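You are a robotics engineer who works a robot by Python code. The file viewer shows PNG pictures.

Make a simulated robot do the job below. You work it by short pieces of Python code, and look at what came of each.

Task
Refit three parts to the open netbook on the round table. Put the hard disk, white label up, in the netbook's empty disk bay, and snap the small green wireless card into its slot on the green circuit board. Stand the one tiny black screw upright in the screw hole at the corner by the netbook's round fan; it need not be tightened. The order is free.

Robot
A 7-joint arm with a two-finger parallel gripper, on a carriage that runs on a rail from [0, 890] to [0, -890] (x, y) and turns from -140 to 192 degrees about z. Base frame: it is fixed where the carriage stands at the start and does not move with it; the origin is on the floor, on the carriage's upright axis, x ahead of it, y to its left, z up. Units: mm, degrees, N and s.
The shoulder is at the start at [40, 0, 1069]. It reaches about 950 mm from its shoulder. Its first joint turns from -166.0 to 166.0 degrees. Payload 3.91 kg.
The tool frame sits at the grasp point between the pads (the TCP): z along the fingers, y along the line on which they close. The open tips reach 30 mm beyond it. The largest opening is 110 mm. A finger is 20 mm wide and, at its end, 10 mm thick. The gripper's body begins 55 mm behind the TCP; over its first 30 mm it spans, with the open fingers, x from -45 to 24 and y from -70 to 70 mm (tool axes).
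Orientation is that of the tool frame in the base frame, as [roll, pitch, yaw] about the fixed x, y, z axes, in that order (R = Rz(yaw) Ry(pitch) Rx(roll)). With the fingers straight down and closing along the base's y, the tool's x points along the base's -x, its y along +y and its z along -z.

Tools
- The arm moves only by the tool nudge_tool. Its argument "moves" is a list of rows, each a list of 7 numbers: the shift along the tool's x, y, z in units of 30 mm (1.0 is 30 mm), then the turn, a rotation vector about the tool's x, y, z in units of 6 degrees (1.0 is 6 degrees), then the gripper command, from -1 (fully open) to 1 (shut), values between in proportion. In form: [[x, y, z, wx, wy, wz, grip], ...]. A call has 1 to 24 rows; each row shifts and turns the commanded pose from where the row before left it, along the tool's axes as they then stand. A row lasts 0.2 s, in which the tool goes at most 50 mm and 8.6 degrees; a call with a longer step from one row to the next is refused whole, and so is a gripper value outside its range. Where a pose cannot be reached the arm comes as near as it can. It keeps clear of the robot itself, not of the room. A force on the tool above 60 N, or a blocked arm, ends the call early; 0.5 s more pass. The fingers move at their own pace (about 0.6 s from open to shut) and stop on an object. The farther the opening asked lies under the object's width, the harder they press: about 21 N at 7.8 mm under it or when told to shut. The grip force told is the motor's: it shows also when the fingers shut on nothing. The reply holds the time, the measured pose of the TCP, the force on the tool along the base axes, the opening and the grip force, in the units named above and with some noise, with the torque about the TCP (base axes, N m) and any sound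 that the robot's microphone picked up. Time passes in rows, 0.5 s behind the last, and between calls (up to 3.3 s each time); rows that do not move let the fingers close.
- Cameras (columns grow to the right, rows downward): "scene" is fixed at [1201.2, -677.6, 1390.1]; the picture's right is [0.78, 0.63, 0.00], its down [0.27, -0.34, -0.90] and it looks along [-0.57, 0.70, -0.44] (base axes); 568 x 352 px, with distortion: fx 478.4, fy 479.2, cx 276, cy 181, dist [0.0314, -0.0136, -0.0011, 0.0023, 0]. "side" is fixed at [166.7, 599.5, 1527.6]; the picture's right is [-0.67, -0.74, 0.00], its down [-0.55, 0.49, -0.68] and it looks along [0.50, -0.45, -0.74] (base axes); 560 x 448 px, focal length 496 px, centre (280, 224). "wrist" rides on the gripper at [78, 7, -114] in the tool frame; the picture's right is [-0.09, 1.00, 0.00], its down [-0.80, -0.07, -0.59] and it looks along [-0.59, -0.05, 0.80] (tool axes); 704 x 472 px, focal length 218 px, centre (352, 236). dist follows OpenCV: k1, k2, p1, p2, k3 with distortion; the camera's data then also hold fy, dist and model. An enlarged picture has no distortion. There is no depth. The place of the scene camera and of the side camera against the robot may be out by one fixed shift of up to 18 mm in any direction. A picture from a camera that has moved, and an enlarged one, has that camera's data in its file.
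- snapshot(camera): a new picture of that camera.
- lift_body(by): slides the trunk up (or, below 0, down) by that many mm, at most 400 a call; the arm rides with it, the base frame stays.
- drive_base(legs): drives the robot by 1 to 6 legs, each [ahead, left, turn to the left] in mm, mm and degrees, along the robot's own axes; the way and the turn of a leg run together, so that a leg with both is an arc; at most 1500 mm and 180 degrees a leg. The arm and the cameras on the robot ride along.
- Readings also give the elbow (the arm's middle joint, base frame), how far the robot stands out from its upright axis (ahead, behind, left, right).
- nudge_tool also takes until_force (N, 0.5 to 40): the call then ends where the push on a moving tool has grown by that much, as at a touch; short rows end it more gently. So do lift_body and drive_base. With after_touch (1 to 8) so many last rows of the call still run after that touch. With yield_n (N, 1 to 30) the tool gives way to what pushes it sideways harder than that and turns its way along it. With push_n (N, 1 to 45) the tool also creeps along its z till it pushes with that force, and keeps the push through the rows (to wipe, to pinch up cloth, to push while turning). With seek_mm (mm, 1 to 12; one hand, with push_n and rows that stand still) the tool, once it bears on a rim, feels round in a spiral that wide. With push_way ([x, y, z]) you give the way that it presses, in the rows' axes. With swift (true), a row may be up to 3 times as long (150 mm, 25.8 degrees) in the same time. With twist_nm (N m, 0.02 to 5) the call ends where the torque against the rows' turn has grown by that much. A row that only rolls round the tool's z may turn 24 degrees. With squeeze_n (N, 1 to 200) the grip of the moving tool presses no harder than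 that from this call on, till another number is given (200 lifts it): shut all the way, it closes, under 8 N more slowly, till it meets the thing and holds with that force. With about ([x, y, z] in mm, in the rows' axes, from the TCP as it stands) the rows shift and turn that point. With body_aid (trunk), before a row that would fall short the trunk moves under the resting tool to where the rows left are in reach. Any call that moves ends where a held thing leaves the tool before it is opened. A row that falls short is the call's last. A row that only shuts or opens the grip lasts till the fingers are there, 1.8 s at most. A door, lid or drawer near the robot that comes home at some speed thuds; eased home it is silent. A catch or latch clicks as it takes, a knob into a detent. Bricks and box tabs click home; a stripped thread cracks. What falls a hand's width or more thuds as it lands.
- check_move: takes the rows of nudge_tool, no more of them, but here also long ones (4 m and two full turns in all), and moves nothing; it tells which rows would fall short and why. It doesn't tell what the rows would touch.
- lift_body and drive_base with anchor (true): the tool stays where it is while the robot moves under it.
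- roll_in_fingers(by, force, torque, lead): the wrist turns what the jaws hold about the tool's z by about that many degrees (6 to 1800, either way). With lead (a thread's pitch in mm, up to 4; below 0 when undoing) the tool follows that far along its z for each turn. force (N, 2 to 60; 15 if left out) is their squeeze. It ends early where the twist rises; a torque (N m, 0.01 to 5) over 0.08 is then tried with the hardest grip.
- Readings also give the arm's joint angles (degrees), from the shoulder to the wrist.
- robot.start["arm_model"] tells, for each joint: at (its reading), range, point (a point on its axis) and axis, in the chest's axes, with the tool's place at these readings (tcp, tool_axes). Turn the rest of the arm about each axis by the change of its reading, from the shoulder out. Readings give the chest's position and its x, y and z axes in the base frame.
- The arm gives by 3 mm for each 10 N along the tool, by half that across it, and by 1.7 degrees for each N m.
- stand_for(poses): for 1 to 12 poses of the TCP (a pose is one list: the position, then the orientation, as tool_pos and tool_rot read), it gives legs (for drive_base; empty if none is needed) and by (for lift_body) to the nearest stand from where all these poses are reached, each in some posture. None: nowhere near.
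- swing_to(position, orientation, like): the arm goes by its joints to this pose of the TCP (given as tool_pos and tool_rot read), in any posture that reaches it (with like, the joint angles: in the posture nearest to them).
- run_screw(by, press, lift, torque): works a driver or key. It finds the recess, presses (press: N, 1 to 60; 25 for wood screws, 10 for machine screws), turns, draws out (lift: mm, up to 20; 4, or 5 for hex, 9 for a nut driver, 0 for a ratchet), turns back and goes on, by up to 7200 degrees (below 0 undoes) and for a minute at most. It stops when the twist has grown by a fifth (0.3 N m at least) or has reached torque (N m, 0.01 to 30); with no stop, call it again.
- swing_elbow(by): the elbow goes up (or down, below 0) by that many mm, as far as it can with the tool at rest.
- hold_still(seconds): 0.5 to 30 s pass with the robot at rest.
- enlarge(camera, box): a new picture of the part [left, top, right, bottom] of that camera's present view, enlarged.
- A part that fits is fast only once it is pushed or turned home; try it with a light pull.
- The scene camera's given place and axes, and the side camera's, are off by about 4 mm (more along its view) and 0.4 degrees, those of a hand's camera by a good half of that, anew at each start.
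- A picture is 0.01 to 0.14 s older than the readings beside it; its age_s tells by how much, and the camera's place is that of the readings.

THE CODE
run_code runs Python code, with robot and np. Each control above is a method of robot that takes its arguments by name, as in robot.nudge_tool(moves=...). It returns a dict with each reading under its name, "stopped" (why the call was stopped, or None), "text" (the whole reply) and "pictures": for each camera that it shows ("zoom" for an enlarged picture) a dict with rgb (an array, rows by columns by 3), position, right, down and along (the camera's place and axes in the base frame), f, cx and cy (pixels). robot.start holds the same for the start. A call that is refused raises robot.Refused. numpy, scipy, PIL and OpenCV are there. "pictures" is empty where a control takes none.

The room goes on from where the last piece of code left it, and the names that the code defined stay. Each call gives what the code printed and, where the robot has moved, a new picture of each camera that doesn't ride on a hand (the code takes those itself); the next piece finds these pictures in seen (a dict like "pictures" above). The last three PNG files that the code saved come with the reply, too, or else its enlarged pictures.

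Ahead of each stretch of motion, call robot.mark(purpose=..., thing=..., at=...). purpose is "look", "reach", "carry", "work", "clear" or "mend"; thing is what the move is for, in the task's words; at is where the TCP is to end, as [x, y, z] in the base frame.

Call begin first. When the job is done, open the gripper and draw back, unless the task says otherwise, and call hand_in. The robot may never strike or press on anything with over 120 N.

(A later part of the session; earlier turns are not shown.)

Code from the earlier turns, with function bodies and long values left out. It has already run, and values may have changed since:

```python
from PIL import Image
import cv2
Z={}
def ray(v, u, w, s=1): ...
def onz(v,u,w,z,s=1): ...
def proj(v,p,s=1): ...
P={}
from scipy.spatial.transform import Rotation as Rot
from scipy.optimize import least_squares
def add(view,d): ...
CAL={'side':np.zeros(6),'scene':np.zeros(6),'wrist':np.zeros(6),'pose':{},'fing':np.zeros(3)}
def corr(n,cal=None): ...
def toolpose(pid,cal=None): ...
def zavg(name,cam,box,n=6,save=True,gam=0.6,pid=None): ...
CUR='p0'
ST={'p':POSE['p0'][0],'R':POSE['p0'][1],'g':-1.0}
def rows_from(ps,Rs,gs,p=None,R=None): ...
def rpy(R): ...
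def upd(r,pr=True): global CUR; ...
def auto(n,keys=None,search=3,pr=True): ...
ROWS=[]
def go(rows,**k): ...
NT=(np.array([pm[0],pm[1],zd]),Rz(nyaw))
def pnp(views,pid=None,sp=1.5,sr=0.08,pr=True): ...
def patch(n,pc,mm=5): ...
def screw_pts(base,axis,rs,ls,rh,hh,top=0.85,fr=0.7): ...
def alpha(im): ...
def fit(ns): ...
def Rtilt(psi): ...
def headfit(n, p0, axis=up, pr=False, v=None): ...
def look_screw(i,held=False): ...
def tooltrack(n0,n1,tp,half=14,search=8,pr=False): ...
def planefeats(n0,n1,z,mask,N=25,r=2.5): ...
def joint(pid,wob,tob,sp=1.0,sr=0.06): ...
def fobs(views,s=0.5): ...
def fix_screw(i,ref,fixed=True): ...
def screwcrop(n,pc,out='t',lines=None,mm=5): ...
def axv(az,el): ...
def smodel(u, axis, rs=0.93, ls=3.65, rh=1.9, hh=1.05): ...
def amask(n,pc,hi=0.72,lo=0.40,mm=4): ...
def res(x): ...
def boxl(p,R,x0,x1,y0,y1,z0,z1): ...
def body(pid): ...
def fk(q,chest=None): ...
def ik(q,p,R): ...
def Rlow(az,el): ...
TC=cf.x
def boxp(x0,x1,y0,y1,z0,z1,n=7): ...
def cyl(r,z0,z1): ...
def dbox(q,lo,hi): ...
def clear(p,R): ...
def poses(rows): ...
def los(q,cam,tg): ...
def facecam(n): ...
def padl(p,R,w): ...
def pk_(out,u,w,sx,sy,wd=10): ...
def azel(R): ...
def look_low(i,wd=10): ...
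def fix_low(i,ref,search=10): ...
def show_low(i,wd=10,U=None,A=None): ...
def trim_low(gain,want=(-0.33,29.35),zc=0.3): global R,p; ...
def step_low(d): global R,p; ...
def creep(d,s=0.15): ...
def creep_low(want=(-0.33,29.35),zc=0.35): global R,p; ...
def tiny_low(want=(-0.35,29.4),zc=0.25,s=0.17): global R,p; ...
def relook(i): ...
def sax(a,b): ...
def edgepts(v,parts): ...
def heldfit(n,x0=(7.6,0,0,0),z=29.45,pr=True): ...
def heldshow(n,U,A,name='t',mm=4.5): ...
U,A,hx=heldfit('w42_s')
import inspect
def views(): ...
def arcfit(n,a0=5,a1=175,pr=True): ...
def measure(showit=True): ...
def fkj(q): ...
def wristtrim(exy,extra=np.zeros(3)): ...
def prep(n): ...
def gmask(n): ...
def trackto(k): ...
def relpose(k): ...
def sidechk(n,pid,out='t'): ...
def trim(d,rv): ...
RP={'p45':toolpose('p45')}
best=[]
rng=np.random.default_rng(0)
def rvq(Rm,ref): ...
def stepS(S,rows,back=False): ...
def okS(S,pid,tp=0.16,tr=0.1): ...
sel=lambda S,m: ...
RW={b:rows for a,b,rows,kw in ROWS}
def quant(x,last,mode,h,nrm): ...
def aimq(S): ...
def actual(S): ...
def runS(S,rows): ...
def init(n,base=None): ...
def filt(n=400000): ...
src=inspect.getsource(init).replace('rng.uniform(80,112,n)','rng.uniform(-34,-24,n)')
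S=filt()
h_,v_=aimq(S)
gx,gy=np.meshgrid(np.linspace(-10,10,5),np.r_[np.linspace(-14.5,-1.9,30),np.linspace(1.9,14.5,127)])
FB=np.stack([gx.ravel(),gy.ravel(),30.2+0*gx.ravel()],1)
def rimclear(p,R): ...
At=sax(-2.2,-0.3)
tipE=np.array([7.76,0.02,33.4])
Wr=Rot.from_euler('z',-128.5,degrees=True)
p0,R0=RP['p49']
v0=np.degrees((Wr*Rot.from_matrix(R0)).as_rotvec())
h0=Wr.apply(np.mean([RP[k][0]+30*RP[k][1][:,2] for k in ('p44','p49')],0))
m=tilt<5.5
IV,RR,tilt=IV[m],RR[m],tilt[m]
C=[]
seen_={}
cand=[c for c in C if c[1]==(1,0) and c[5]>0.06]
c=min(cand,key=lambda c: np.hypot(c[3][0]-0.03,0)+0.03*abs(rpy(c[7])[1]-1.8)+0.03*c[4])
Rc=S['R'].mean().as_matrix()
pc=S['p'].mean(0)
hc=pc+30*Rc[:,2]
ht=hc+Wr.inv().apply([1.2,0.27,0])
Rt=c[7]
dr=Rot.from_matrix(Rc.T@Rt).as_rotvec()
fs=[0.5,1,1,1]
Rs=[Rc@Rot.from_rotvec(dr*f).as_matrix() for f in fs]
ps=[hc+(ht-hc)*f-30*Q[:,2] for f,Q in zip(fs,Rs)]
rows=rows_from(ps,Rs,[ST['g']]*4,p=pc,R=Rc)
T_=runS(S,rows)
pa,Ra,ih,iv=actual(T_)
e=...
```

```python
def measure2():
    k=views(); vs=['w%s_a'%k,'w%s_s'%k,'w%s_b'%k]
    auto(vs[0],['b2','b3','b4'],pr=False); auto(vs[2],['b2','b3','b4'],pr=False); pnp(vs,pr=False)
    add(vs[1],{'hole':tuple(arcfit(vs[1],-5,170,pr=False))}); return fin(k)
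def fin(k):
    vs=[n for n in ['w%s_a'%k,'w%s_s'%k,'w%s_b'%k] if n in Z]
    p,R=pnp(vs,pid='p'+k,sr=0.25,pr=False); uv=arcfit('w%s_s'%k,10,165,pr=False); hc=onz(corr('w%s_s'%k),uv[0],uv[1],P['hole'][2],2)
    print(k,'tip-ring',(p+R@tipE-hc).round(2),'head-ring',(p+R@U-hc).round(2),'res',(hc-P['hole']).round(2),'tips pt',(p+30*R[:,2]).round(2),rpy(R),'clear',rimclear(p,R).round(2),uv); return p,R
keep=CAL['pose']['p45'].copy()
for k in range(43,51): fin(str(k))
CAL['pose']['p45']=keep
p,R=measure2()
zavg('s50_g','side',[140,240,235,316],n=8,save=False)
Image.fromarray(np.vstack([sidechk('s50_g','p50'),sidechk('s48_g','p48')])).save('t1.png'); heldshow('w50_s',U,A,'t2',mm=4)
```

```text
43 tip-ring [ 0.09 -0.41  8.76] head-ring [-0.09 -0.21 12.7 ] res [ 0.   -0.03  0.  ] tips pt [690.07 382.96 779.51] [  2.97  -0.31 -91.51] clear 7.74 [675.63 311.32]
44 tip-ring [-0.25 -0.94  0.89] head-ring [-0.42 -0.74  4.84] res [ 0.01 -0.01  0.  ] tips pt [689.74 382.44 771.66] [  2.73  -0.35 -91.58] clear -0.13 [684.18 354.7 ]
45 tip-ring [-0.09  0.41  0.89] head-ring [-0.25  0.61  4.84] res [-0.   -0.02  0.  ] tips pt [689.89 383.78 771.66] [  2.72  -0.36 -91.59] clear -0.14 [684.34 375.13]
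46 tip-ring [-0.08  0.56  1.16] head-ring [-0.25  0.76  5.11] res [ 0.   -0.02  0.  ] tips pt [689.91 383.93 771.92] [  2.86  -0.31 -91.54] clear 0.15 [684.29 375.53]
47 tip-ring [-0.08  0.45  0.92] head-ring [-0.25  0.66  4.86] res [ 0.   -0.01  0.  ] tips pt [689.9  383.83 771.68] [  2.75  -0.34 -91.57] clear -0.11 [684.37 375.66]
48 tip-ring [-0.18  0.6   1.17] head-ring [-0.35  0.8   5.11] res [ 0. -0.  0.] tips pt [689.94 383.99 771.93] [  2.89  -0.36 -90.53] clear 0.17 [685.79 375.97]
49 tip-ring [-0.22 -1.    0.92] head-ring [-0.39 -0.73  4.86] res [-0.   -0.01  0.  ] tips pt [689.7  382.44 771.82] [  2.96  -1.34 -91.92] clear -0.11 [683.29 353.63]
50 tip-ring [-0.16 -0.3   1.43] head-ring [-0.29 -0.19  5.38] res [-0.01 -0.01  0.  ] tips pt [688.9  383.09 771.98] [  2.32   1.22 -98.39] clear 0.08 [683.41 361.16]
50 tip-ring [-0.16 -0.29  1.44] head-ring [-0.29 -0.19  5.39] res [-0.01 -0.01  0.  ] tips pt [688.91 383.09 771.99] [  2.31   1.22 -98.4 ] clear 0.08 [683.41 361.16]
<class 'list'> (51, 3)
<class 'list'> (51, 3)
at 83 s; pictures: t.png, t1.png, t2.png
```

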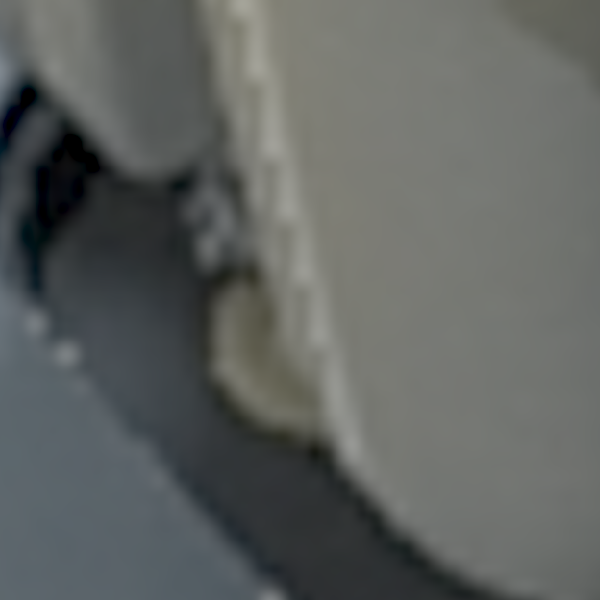

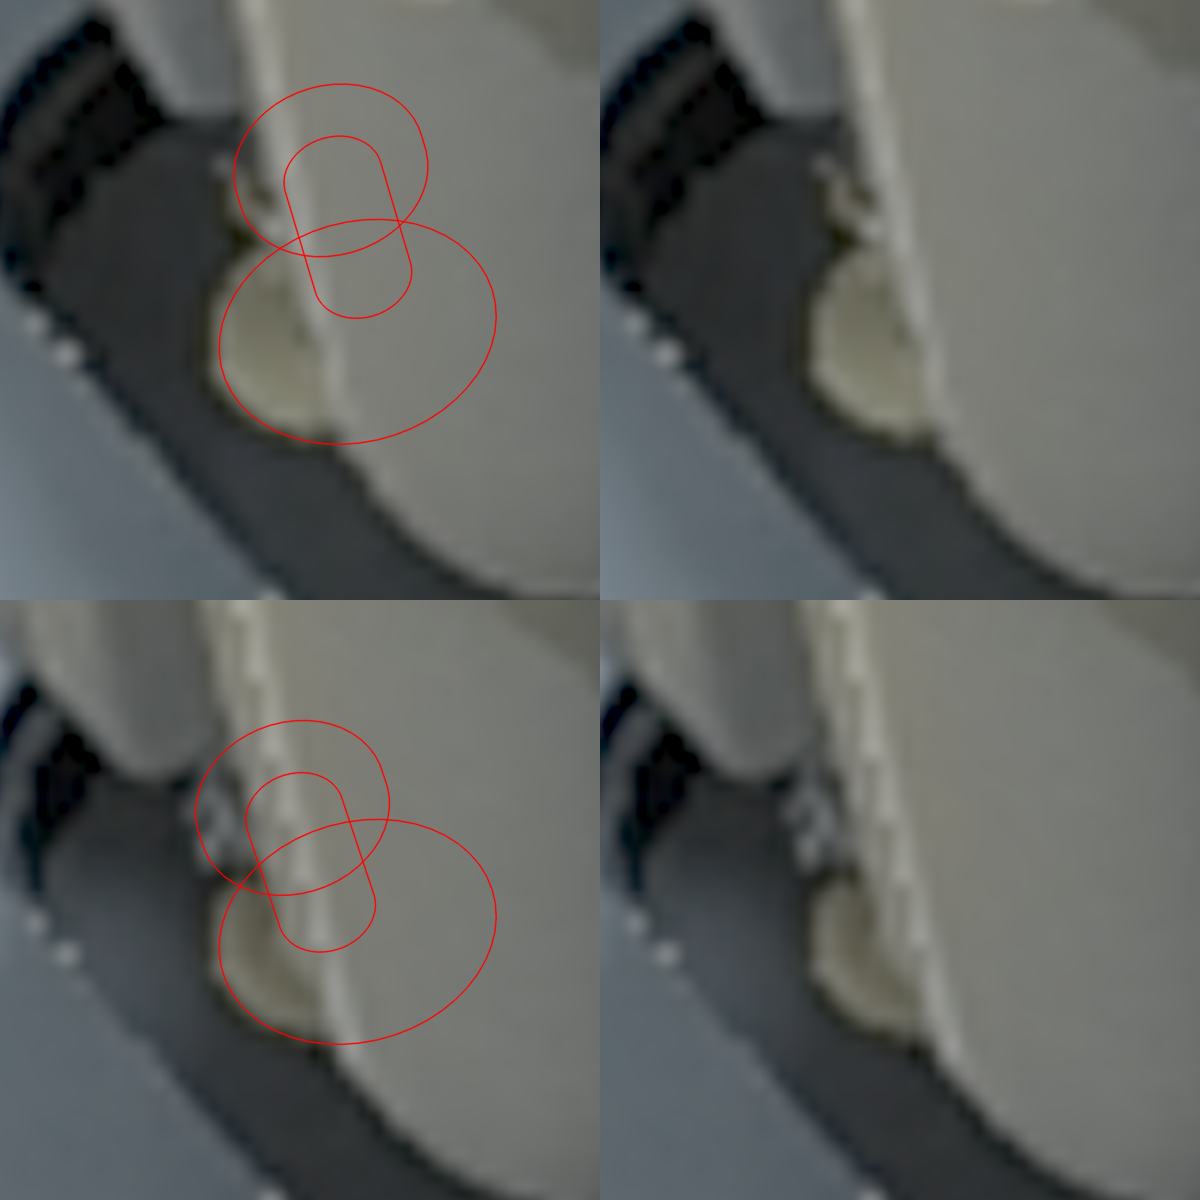

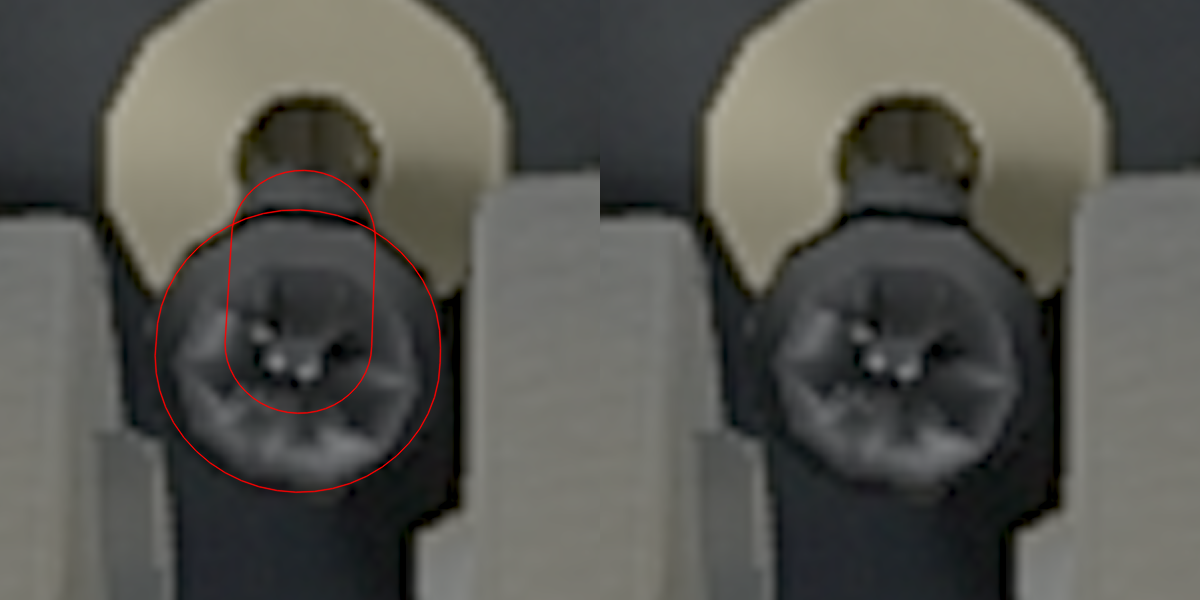

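```python
S=runS(S,RW['p50']); Rc=S['R'].mean().as_matrix(); pc=S['p'].mean(0); hc=pc+30*Rc[:,2]
e0=np.array(rpy(ST['R'])); Rt0=Rot.from_euler('xyz',e0+[2.3,2.3,-0.2],degrees=True).as_matrix()
p50,R50=toolpose('p50'); pt=p50+30*R50[:,2]-30*Rt0[:,2]
print('now',rpy(R50),p50+R50@tipE-P['hole'],rimclear(p50,R50)); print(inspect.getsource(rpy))
best=[]
for ax_ in np.arange(-3,3.1,0.25):
  for ay in np.arange(-3,3.1,0.25):
    for az in np.arange(-1.5,1.6,0.25):
        Q=R50@Rot.from_rotvec(np.radians([ax_,ay,az])).as_matrix(); pt=p50+30*R50[:,2]-30*Q[:,2]+[0,0.08,0.15]; e=pt+Q@tipE-P['hole']; t=np.degrees(np.arccos((Q@At)[2]))
        cl=rimclear(pt,Q)
        if cl>0.12: best.append((np.hypot(e[0]-0.03,e[1])+0.02*t,(ax_,ay,az),e.round(2),round(t,1),round(cl,2),rpy(Q)))
best.sort(key=lambda b:b[0])
for b in best[:6]: print(b)
```

```text
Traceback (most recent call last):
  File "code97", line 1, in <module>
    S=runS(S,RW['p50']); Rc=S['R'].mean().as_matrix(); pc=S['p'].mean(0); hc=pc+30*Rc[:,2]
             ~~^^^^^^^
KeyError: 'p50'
at 83 s; pictures: none, as the robot has not moved
```

```python
RW={b:rows for a,b,rows,kw in ROWS}
S=runS(S,RW['p50']); Rc=S['R'].mean().as_matrix(); pc=S['p'].mean(0); hc=pc+30*Rc[:,2]
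p50,R50=toolpose('p50')
print('now',rpy(R50),p50+R50@tipE-P['hole'],rimclear(p50,R50),'aim',rpy(Rc))
best=[]
for ax_ in np.arange(-3,3.1,0.25):
  for ay in np.arange(-3,3.1,0.25):
    for az in np.arange(-1.5,1.6,0.25):
        Q=R50@Rot.from_rotvec(np.radians([ax_,ay,az])).as_matrix(); pt=p50+30*R50[:,2]-30*Q[:,2]+[0,0.08,0.15]; e=pt+Q@tipE-P['hole']; t=np.degrees(np.arccos((Q@At)[2]))
        cl=rimclear(pt,Q)
        if cl>0.12: best.append((np.hypot(e[0]-0.03,e[1])+0.02*t,np.array((ax_,ay,az)),e.round(2),round(t,1),round(cl,2),rpy(Q)))
best.sort(key=lambda b:b[0])
for b in best[:6]: print(b)
```

```text
now [  2.31   1.22 -98.4 ] [-0.17 -0.31  1.44] 0.08427937805522578 aim [  2.42   1.1  -98.5 ]
(np.float64(0.19941159823186233), array([-2.5,  3. ,  0.5]), array([ 0.04, -0.1 ,  2.01]), np.float64(4.9), np.float64(0.12), array([  4.8 ,   4.24, -98.71]))
(np.float64(0.19988068506501133), array([-2.75,  3.  ,  0.25]), array([ 0.02, -0.1 ,  2.01]), np.float64(5.2), np.float64(0.16), array([  5.06,   4.23, -98.46]))
(np.float64(0.2022052336300434), array([-2.25,  2.75,  0.25]), array([-0.  , -0.1 ,  1.98]), np.float64(4.6), np.float64(0.12), array([  4.56,   3.98, -98.48]))
(np.float64(0.20236074159146888), array([-2.25,  2.75,  0.5 ]), array([ 0.03, -0.11,  1.98]), np.float64(4.6), np.float64(0.12), array([  4.55,   3.99, -98.73]))
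(np.float64(0.20277771808196954), array([-2.5,  3. ,  0. ]), array([-0.02, -0.09,  2.01]), np.float64(4.9), np.float64(0.12), array([  4.82,   4.21, -98.21]))
(np.float64(0.20279605423370492), array([-2.75,  3.  ,  0.  ]), array([-0.01, -0.09,  2.01]), np.float64(5.2), np.float64(0.16), array([  5.07,   4.21, -98.21]))
at 83 s; pictures: none, as the robot has not moved
```

```python
Q=Rc@Rot.from_rotvec(np.radians([-2.1,2.6,0.45])).as_matrix()
rows=rows_from([hc-30*Q[:,2]],[Q],[ST['g']],p=pc,R=Rc)+[[0.0]*6+[ST['g']]]*2
r=go(rows); p,R,e=measure(); p,R=fin(CUR[1:]); heldshow('w%s_s'%CUR[1:],U,A,'t',mm=4)
zavg('s51_g','side',[140,240,235,316],n=8,save=False)
a=np.array(Image.open('t.png')); Image.fromarray(np.vstack([a,sidechk('s51_g','p51')])).save('t.png')
```

```text
p51 clock: 84.0 | tool_pos: [686.1, 382.1, 802.6] | tool_rot: [175.4, -3.5, 81.3] | wrist_force: [0.5, 0.7, 0.1] | mean force: [-0.31, 0.15, 0.04] | wrist_torque: [-0.03, 0.01, 0.02] | grip_width: 3.6 | grasp_force: 2.9 | joint angles: [-16.3, 60.9, -19.6, 75.2, 28.5, 43.4, 85.3] | joints allow a turn about the tool's z of: [100.0, -310.0] | trunk travel left (down, up): [-514.0, 76.0]
  from cam [686.6  382.37 801.27] [  4.57   3.59 -98.76] stopped: None
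arc w51_s [-0.02 -0.11] 0.325 [682.48 370.8 ] [[682.48 370.8 ]]
pnp p51 6 pts rms 0.2 corr [-0.35 -0.16  0.6  -0.03  0.03  0.04] -> [686.26 382.21 801.87] [  4.55   3.55 -98.73] sd [0.06 0.08 0.14]
tip - hole [0.   0.35 1.8 ]
51 tip-ring [-0.01  0.34  1.66] head-ring [-0.3   0.32  5.6 ] res [ 0. -0.  0.] tips pt [688.88 383.65 771.9 ] [  4.48   3.46 -98.75] clear -0.04 [682.59 370.77]
<class 'list'> (51, 3)
at 84 s; pictures: scene, side, t.png
```

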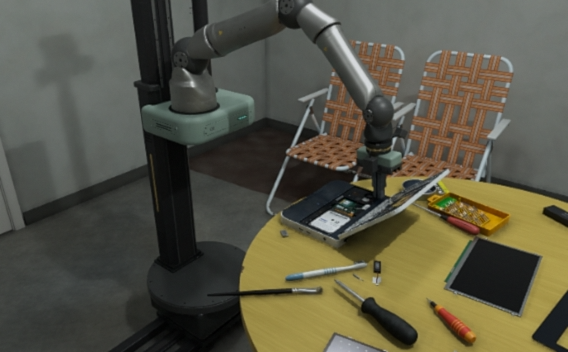

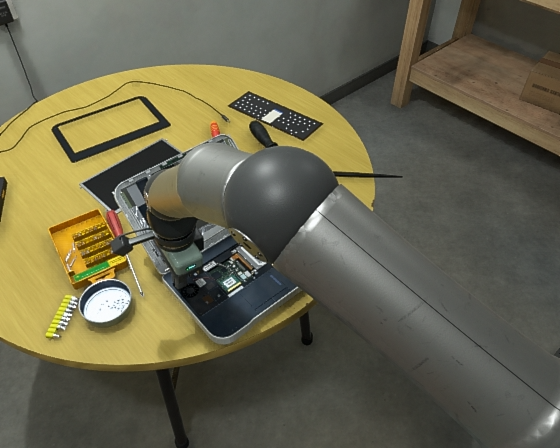

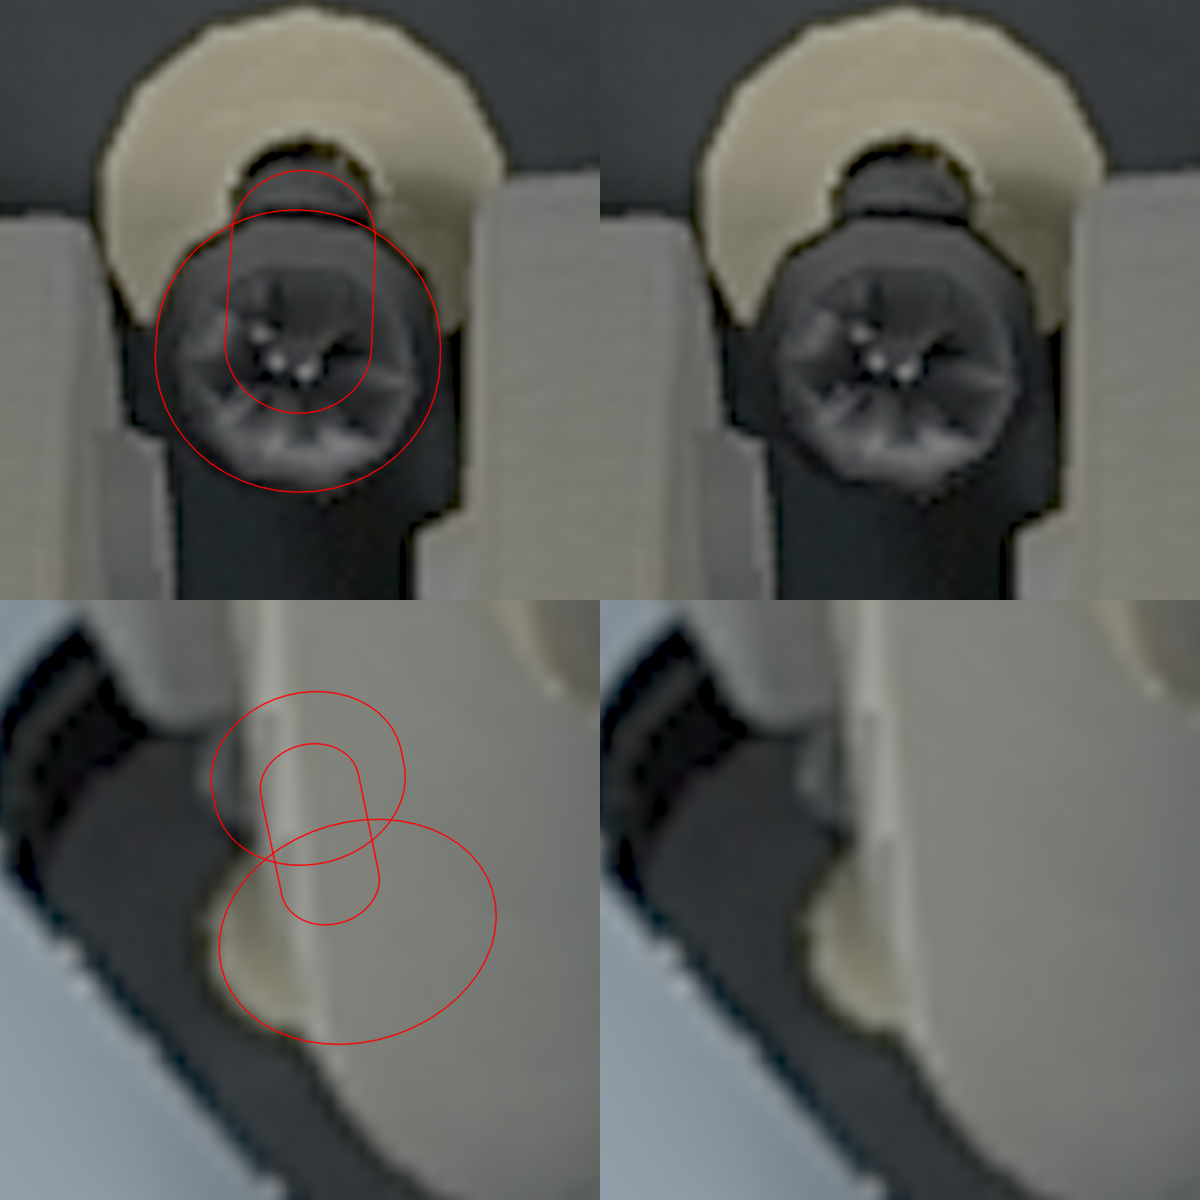

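```python
r=upd(robot.hold_still(seconds=1.0)); p,R,e=measure(False); p,R=fin(CUR[1:])
```

```text
p52 clock: 85.0 | tool_pos: [686.1, 382.2, 802.6] | tool_rot: [175.5, -3.5, 81.3] | wrist_force: [-0.2, 0.1, -0.7] | mean force: [-0.2, -0.05, -0.09] | wrist_torque: [0.0, 0.02, -0.01] | grip_width: 3.6 | grasp_force: 2.0 | joint angles: [-16.3, 61.0, -19.6, 75.2, 28.5, 43.4, 85.3] | trunk travel left (down, up): [-514.0, 76.0]
  from cam [686.63 382.35 801.28] [  4.53   3.57 -98.76] stopped: None
arc w52_s [-0.06 -0.11] 0.325 [682.44 371.53] [[682.44 371.53]]
pnp p52 6 pts rms 0.22 corr [-0.34 -0.11  0.55 -0.03  0.03  0.04] -> [686.29 382.24 801.83] [  4.5    3.54 -98.71] sd [0.06 0.08 0.14]
tip - hole [0.01 0.38 1.76]
52 tip-ring [0.02 0.37 1.6 ] head-ring [-0.28  0.35  5.54] res [-0.01 -0.01  0.  ] tips pt [688.9  383.67 771.83] [  4.42   3.46 -98.75] clear -0.11 [682.42 371.63]
at 85 s; pictures: scene, side, 1250_zoom.png, 1251_zoom.png, 1252_zoom.png
```

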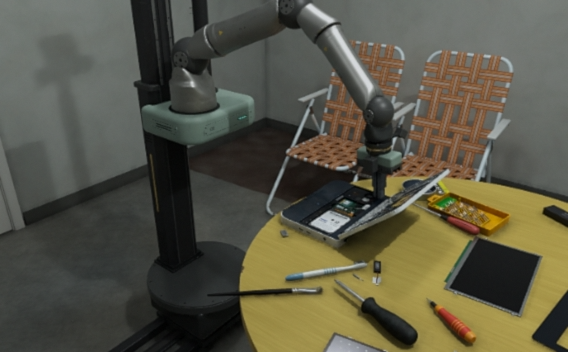

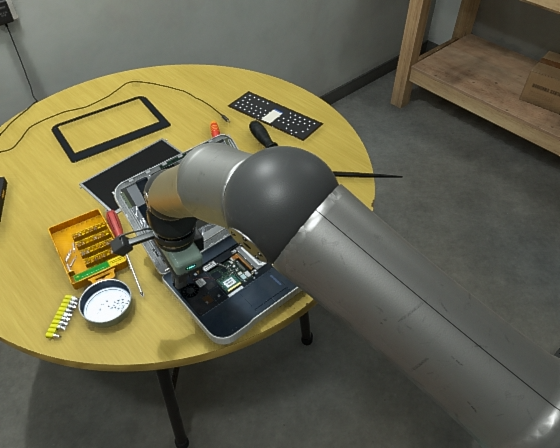

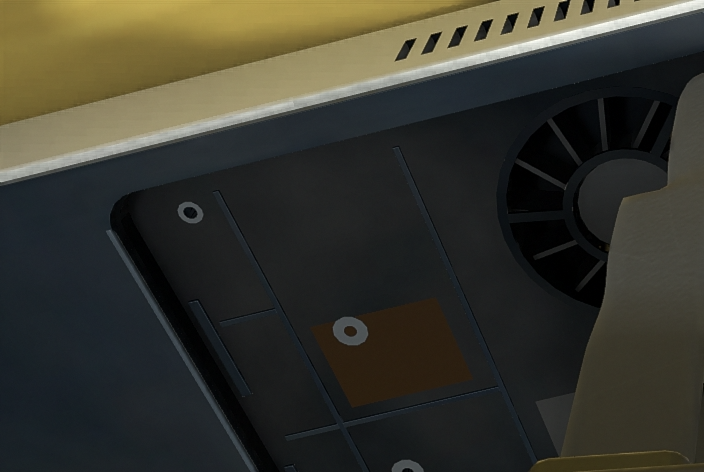

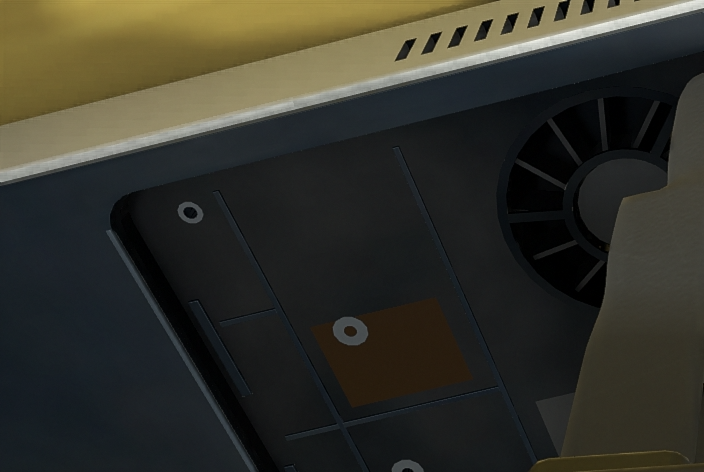

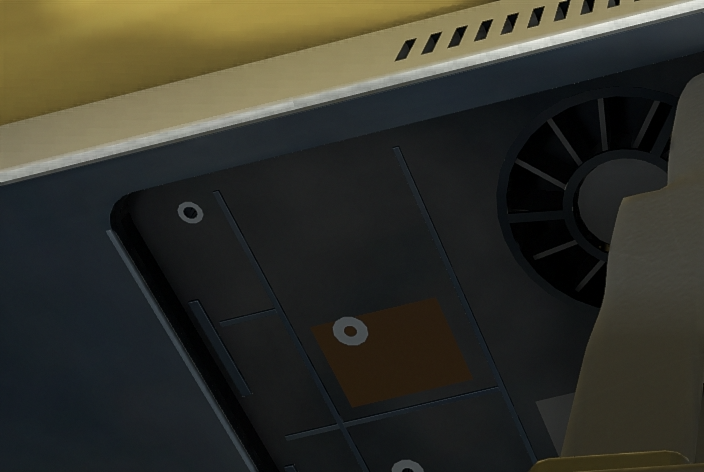

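```python
g=ST['g']; r=go([[0,0,0,0,0,-0.8/6,g]]+[[0.0]*6+[g]]*2); p,R,e=measure(False); p,R=fin(CUR[1:]); heldshow('w%s_s'%CUR[1:],U,A,'t',mm=4)
```

```text
p53 clock: 85.7 | tool_pos: [686.1, 382.0, 802.7] | tool_rot: [175.5, -3.6, 82.1] | wrist_force: [-0.9, -0.1, -0.7] | mean force: [0.09, 0.16, -0.04] | wrist_torque: [0.01, -0.03, 0.01] | grip_width: 3.6 | grasp_force: 2.5 | joint angles: [-16.1, 60.9, -19.4, 75.2, 28.3, 43.4, 84.6] | joints allow a turn about the tool's z of: [100.0, -310.0] | trunk travel left (down, up): [-514.0, 76.0]
  from cam [686.34 381.42 802.33] [  4.46   3.45 -97.96] stopped: None
arc w53_s [-0.08 -0.09] 0.326 [683.82 369.07] [[683.82 369.07]]
pnp p53 6 pts rms 0.26 corr [-0.01  0.65 -0.6  -0.01  0.02  0.04] -> [686.33 382.07 801.73] [  4.44   3.44 -97.92] sd [0.05 0.08 0.14]
tip - hole [-0.12  0.21  1.64]
53 tip-ring [-0.11  0.21  1.54] head-ring [-0.4   0.19  5.48] res [-0.01  0.    0.  ] tips pt [688.88 383.5  771.78] [  4.39   3.39 -97.94] clear -0.17 [683.7  369.02]
at 86 s; pictures: scene, side, t.png
```

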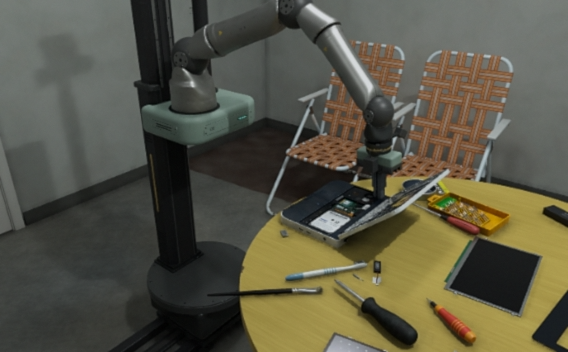

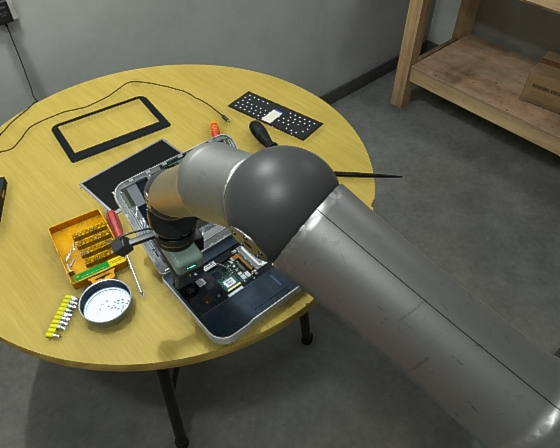

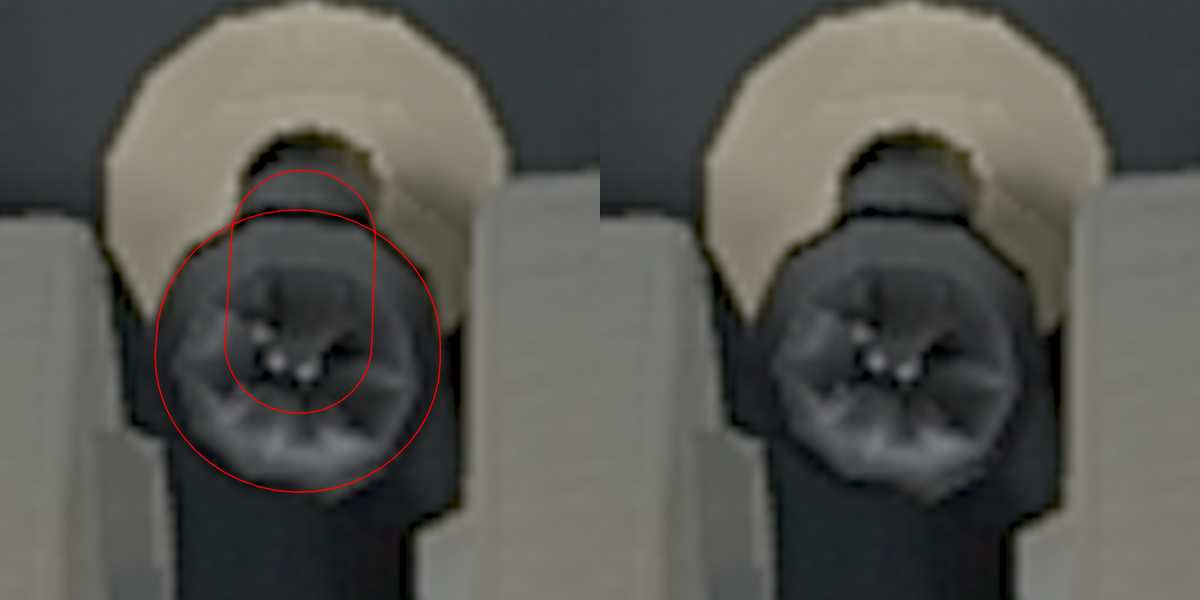

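```python
g=ST['g']; r=go([[0,0,0,0,0,0.95/6,g]]+[[0.0]*6+[g]]*2); p,R,e=measure(False); p,R=fin(CUR[1:]); heldshow('w%s_s'%CUR[1:],U,A,'t',mm=4)
zavg('s%s_g'%CUR[1:],'side',[140,240,235,316],n=8,save=False)
a=np.array(Image.open('t.png')); Image.fromarray(np.vstack([a,sidechk('s%s_g'%CUR[1:],CUR)])).save('t.png')
```

```text
p54 clock: 86.6 | tool_pos: [687.2, 382.2, 802.7] | tool_rot: [175.5, -3.5, 81.1] | wrist_force: [-1.1, 0.1, -0.2] | mean force: [-0.03, -0.37, 0.55] | wrist_torque: [-0.01, -0.05, -0.01] | grip_width: 3.6 | grasp_force: 2.6 | joint angles: [-16.3, 61.1, -19.7, 74.9, 28.5, 43.6, 85.5] | joints allow a turn about the tool's z of: [100.0, -310.0] | trunk travel left (down, up): [-514.0, 76.0]
  from cam [687.12 382.4  801.49] [  4.56   3.57 -99.13] stopped: None
arc w54_s [-0.1  -0.36] 0.329 [668.43 374.03] [[668.43 374.03]]
pnp p54 6 pts rms 0.43 corr [ 0.04 -0.23  0.38 -0.04  0.08  0.24] -> [687.16 382.17 801.87] [  4.48   3.52 -98.9 ] sd [0.06 0.09 0.17]
tip - hole [0.89 0.29 1.79]
54 tip-ring [0.89 0.24 1.48] head-ring [0.61 0.22 5.42] res [-0.01 -0.01  0.  ] tips pt [689.75 383.54 771.72] [  4.31   3.39 -98.95] clear -0.29 [668.46 373.97]
<class 'list'> (51, 3)
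at 87 s; pictures: scene, side, t.png
```

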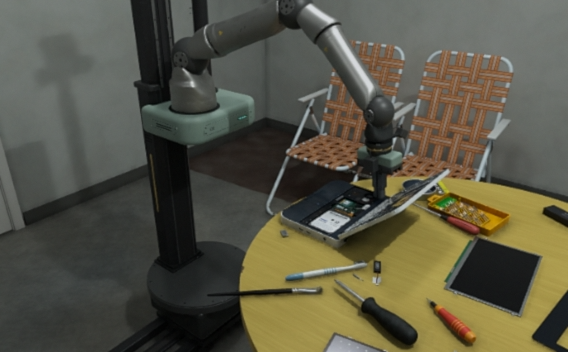

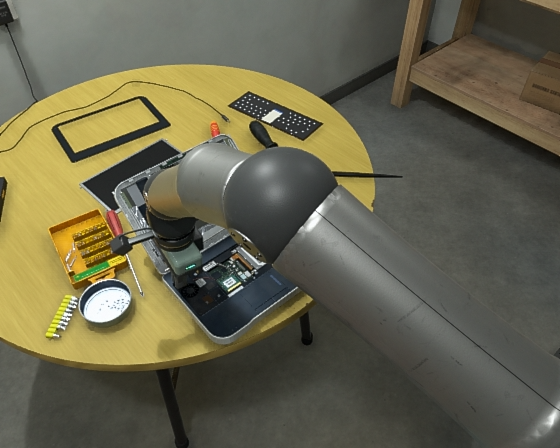

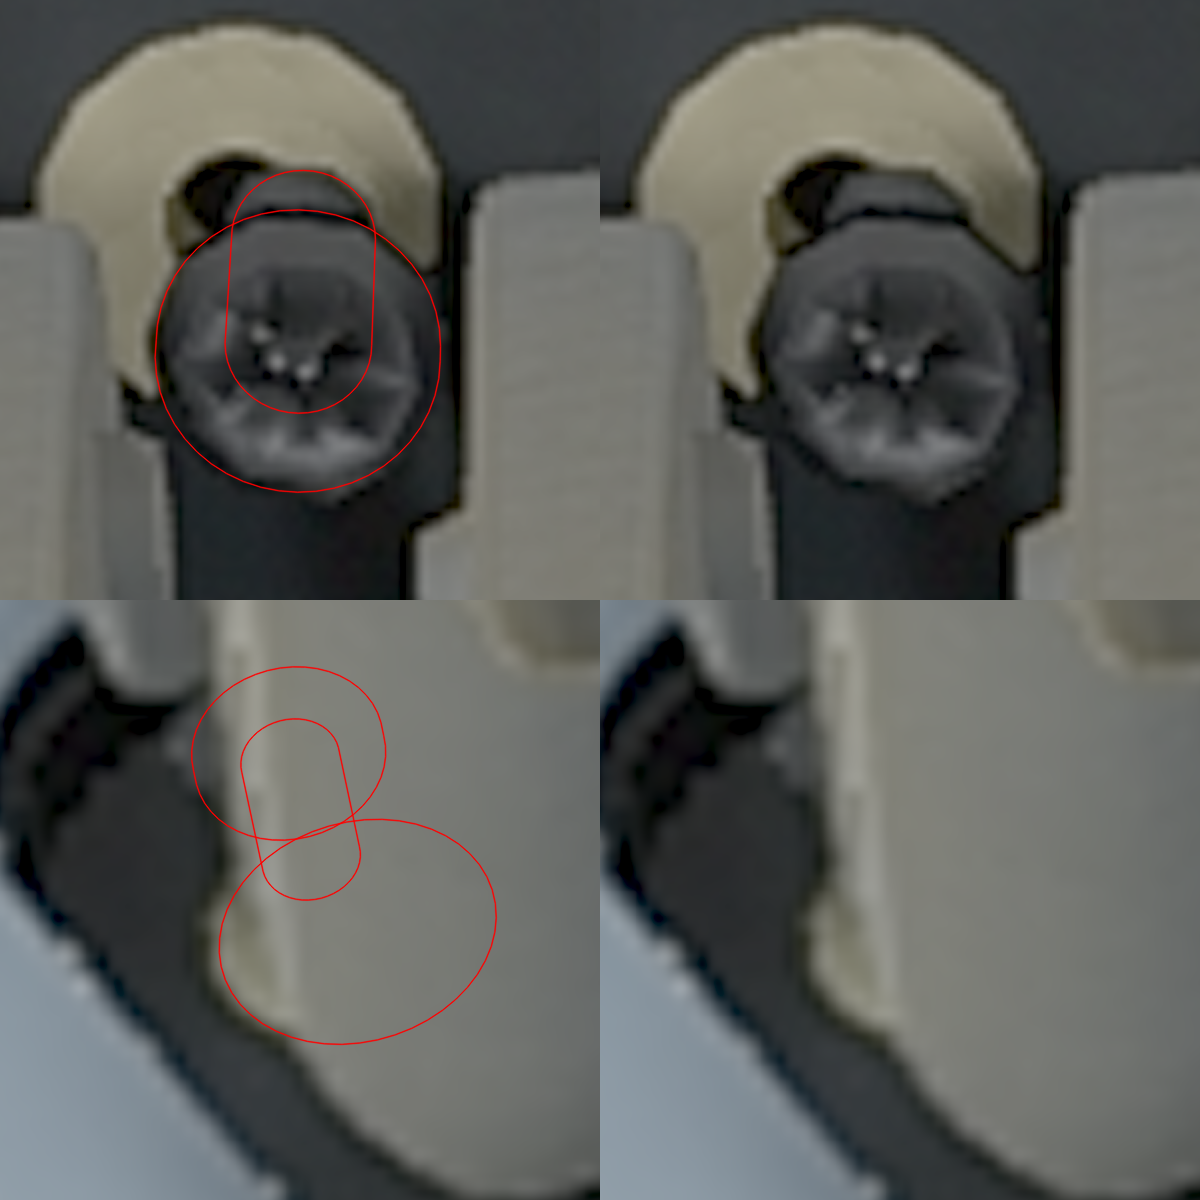

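```python
def mkfeats(k0):
    out=[]
    for suf in ('','_a','_b','_s'):
        n0='w'+k0+suf; c=cv2.goodFeaturesToTrack(prep(n0),120,0.015,10,mask=gmask('w45'+suf))[:,0]; v=corr(n0)
        for u in c:
            if not(14<u[0]<690 and 14<u[1]<458): continue
            X=onz(v,u[0]+.5,u[1]+.5,767.4); deck=606<X[0]<696 and 330<X[1]<394; d=ray(v,u[0]+.5,u[1]+.5,1)[1]
            T_=onz(v,u[0],u[1],748.6); far=suf=='' and (np.linalg.norm(T_[:2]-TC[:2])>TC[2]+15 or d[2]>-0.2) and u[0]<145
            if far: X=v['position']+d*1000
            out.append(dict(suf=suf,u=u,X=X,D=d/max(abs(d[2]),0.3)*(0.5 if deck else (300 if far else 20))))
    return out
def rel2(k0,fs,k):
    pid='p'+k; old=CAL['pose'].get(pid,np.zeros(6)).copy(); G={}
    for suf in ('','_a','_b','_s'):
        n0,n1='w'+k0+suf,'w'+k+suf
        if n1 not in Z: continue
        f_=[f for f in fs if f['suf']==suf]; Q=np.array([[620,340,767.4],[720,340,767.4],[720,400,767.4],[620,400,767.4]])
        H=cv2.getPerspectiveTransform(np.float32(proj(corr(n0),Q)-.5),np.float32(proj(corr(n1),Q)-.5)); a=prep(n0); b=cv2.warpPerspective(prep(n1),H,(704,472),flags=cv2.INTER_CUBIC|cv2.WARP_INVERSE_MAP)
        tr=lambda u,H: cv2.perspectiveTransform(np.float32(u)[None],H)[0]
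        u0=np.float32([f['u'] for f in f_]); X=np.array([f['X'] for f in f_]); g=tr(proj(corr(n1),X)-.5,np.linalg.inv(H))
        u1,st,er=cv2.calcOpticalFlowPyrLK(a,b,u0,g.copy(),winSize=(15,15),maxLevel=1,flags=cv2.OPTFLOW_USE_INITIAL_FLOW,criteria=(3,50,1e-4)); u1=tr(u1,H)
        m=(st[:,0]>0)&(er[:,0]<8)&(u1[:,0]>10)&(u1[:,0]<694)&(u1[:,1]>10)&(u1[:,1]<462); gm=gmask('w45'+suf); m[m]=gm[u1[m,1].astype(int),u1[m,0].astype(int)]>0
        G[n1]=(X[m],np.array([f['D'] for f in f_])[m],u1[m]+.5)
    def res(e):
        CAL['pose'][pid]=e; out=[]
        for n1,(X,D,O) in G.items():
            v=corr(n1); a=proj(v,X); g=(proj(v,X+D*0.01)-a)*100; r_=a-O; gn=np.linalg.norm(g,axis=1)+1e-9; t=(g+1e-9*np.array([1,0]))/gn[:,None]
            out+= [(r_*t).sum(1)/np.hypot(0.12,gn),(r_[:,0]*t[:,1]-r_[:,1]*t[:,0])/0.12]
        return np.concatenate(out)
    s=least_squares(res,old,loss='cauchy',f_scale=1.0); CAL['pose'][pid]=s.x; p,R=toolpose(pid); CAL['pose'][pid]=old
    print(k,len(s.fun)//2,'med',np.median(np.abs(s.fun)).round(2),p,rpy(R),'tip-hole',p+R@tipE-P['hole']); return p,R
FS=mkfeats('52'); RQ={'p52':toolpose('p52')}; print(RQ['p52'][0],rpy(RQ['p52'][1]))
for k in ('43','44','45','48','49','50','51','53','54'): RQ['p'+k]=rel2('52',FS,k)
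vr=np.degrees((Wr*Rot.from_matrix(RQ['p52'][1])).as_rotvec())
RW={b:rows for a,b,rows,kw in ROWS}; pcm,Rcm=RQ['p43']; CM={'p43':(pcm,Rcm)}
for i in range(44,55):
    for rw in RW.get('p%d'%i,[]): pcm=pcm+Rcm@(rw[:3]*30); Rcm=Rcm@Rot.from_rotvec(np.radians(rw[3:6]*6)).as_matrix()
    CM['p%d'%i]=(pcm,Rcm)
for k in sorted(RQ):
    p_,R_=RQ[k]; print(k,'iv',((np.degrees((Wr*Rot.from_matrix(R_)).as_rotvec())-vr)/0.5).round(2),'tcp',Wr.apply(p_-RQ['p52'][0]).round(2),'100z',Wr.apply(100*(R_[:,2]-RQ['p52'][1][:,2])).round(2),'| pos res',(p_-CM[k][0]).round(2),'rot res',np.degrees(Rot.from_matrix(R_@CM[k][1].T).as_rotvec()).round(2))
```

```text
[686.34 382.23 801.69] [  4.42   3.46 -98.75]
43 273 med 0.8 [688.56 383.05 809.19] [  2.85  -0.33 -91.48] tip-hole [ 0.06 -0.55  8.47]
44 329 med 0.85 [688.23 382.72 801.77] [  2.86  -0.34 -91.51] tip-hole [-0.26 -0.89  1.05]
45 328 med 0.95 [688.39 384.08 801.78] [  2.85  -0.34 -91.52] tip-hole [-0.11  0.47  1.05]
48 323 med 0.99 [688.42 384.14 801.81] [  2.88  -0.35 -90.51] tip-hole [-0.2   0.56  1.09]
49 316 med 0.86 [688.11 383.21 801.87] [  3.04  -1.28 -91.86] tip-hole [-0.24 -0.96  1.03]
50 377 med 0.9 [687.55 382.65 802.03] [  2.38   1.24 -98.38] tip-hole [-0.2  -0.29  1.51]
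51 419 med 0.52 [686.27 382.18 801.66] [  4.47   3.47 -98.76] tip-hole [-0.03  0.3   1.57]
53 414 med 0.68 [686.32 382.   801.68] [  4.43   3.51 -97.92] tip-hole [-0.14  0.21  1.59]
54 414 med 0.66 [687.21 382.21 801.78] [  4.4    3.43 -98.9 ] tip-hole [0.89 0.31 1.68]
p43 iv [13.79 18.97 -8.26] tcp [-0.74 -2.25  7.5 ] 100z [-2.07  6.22 -0.35] | pos res [0. 0. 0.] rot res [0. 0. 0.]
p44 iv [13.74 18.9  -8.29] tcp [-0.8  -1.78  0.08] 100z [-2.09  6.21 -0.35] | pos res [-0.23 -0.78 -0.23] rot res [-0.   -0.01 -0.02]
p45 iv [13.76 18.86 -8.29] tcp [ 0.17 -2.75  0.09] 100z [-2.08  6.24 -0.35] | pos res [-0.26 -0.12 -0.42] rot res [-0.01  0.   -0.04]
p48 iv [14.75 21.84 -8.27] tcp [ 0.2  -2.81  0.12] 100z [-2.06  6.14 -0.35] | pos res [-0.45  0.38 -0.39] rot res [ 0.13 -0.   -0.21]
p49 iv [ 13.66  17.87 -11.24] tcp [-0.34 -2.    0.18] 100z [-3.56  7.05 -0.31] | pos res [-0.75 -0.55 -0.34] rot res [ 0.19 -0.15 -0.06]
p50 iv [ 5.67 -0.87 -3.69] tcp [-0.43 -1.21  0.34] 100z [ 0.01  5.25 -0.37] | pos res [-0.57 -0.79 -0.19] rot res [ 0.35 -0.09 -0.03]
p51 iv [-0.1  -0.   -0.06] tcp [-0.    0.09 -0.03] 100z [-0.07 -0.06  0.01] | pos res [-0.57 -0.08 -0.45] rot res [-0.04 -0.04 -0.12]
p52 iv [0. 0. 0.] tcp [0. 0. 0.] 100z [0. 0. 0.] | pos res [-0.5  -0.02 -0.42] rot res [-0.03  0.01 -0.11]
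p53 iv [0.98 2.33 0.23] tcp [-0.17  0.16 -0.01] 100z [ 0.18 -0.09  0.01] | pos res [-0.52 -0.25 -0.43] rot res [ 0.08  0.04 -0.07]
p54 iv [-0.14 -0.45 -0.09] tcp [-0.56 -0.67  0.09] 100z [-0.04  0.06 -0.01] | pos res [ 0.37 -0.05 -0.33] rot res [-0.07  0.03 -0.11]
at 87 s; pictures: none, as the robot has not moved
```

```python
r=go(trim([-0.8,-0.3,0],[0,0,0])); p,R,e=measure(False); p,R=fin(CUR[1:]); RQ[CUR]=rel2('52',FS,CUR[1:]); heldshow('w%s_s'%CUR[1:],U,A,'t',mm=4)
```

```text
p55 clock: 87.2 | tool_pos: [686.8, 381.4, 802.7] | tool_rot: [175.5, -3.5, 81.0] | wrist_force: [0.4, 0.0, 0.0] | mean force: [-0.06, -0.1, 0.06] | wrist_torque: [0.03, 0.03, 0.0] | grip_width: 3.6 | grasp_force: 2.5 | joint angles: [-16.3, 60.9, -19.6, 75.2, 28.6, 43.4, 85.4] | joints allow a turn about the tool's z of: [100.0, -310.0] | trunk travel left (down, up): [-514.0, 76.0]
  from cam [685.82 381.01 801.74] [  4.54   3.53 -99.08] stopped: None
arc w55_s [ 0.01 -0.22] 0.328 [676.88 357.04] [[676.88 357.04]]
pnp p55 6 pts rms 0.21 corr [ 0.55  0.28  0.18 -0.02  0.05  0.16] -> [686.37 381.29 801.92] [  4.49   3.5  -98.92] sd [0.06 0.08 0.15]
tip - hole [ 0.11 -0.6   1.84]
55 tip-ring [ 0.1  -0.59  1.72] head-ring [-0.19 -0.61  5.67] res [ 0.   -0.01  0.  ] tips pt [688.97 382.71 771.96] [  4.43   3.44 -98.93] clear 0.01 [676.99 357.07]
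55 418 med 0.8 [686.35 381.26 801.83] [  4.48   3.5  -98.94] tip-hole [ 0.09 -0.62  1.75]
at 87 s; pictures: scene, side, t.png
```

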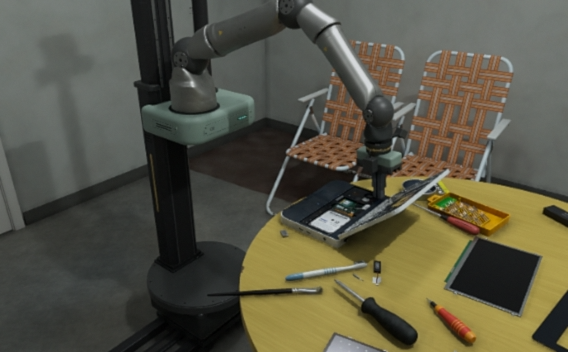

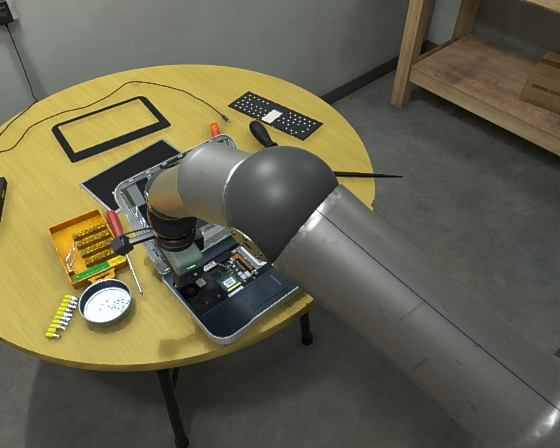

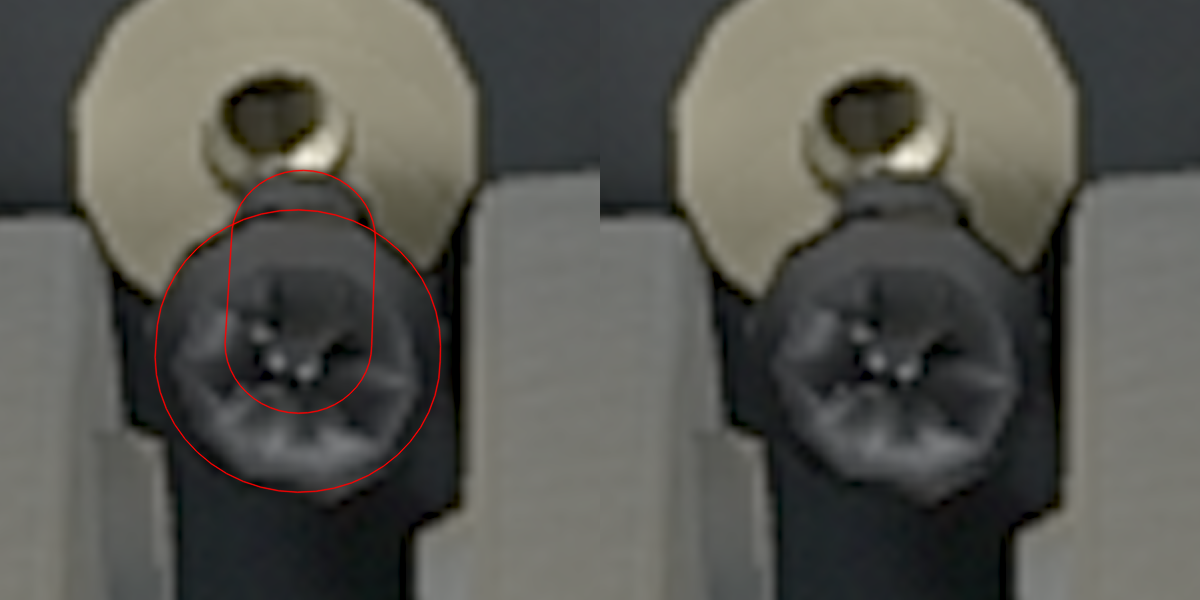

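```python
r=go(trim([0.25,0.55,0],-0.55*ST['R'][:,1])); p,R,e=measure(False); p,R=fin(CUR[1:]); RQ[CUR]=rel2('52',FS,CUR[1:]); heldshow('w%s_s'%CUR[1:],U,A,'t',mm=4)
```

```text
p56 clock: 88.0 | tool_pos: [686.6, 381.8, 804.1] | tool_rot: [175.1, -3.2, 81.1] | wrist_force: [0.3, 0.7, 0.0] | mean force: [-0.18, 0.08, -0.02] | wrist_torque: [-0.02, -0.01, 0.02] | grip_width: 3.6 | grasp_force: 3.1 | joint angles: [-16.7, 60.7, -19.9, 75.6, 28.4, 42.9, 85.6] | joints allow a turn about the tool's z of: [100.0, -310.0] | trunk travel left (down, up): [-514.0, 76.0]
  from cam [687.02 381.17 802.65] [  5.     3.29 -98.96] stopped: None
arc w56_s [ 0.04 -0.2 ] 0.34 [681.38 363.21] [[681.38 363.21]]
pnp p56 6 pts rms 0.26 corr [-1.03  1.06  0.02 -0.04  0.05  0.11] -> [685.99 382.23 802.67] [  4.96   3.25 -98.85] sd [0.06 0.08 0.15]
tip - hole [-0.04  0.15  2.58]
56 tip-ring [-0.03  0.15  2.42] head-ring [-0.35  0.16  6.36] res [-0.01 -0.01  0.  ] tips pt [688.81 383.48 772.7 ] [  4.88   3.15 -98.87] clear 0.89 [681.28 363.26]
56 413 med 0.8 [686.05 382.2  802.35] [  4.82   3.11 -98.88] tip-hole [-0.06  0.08  2.22]
at 88 s; pictures: scene, side, t.png
```

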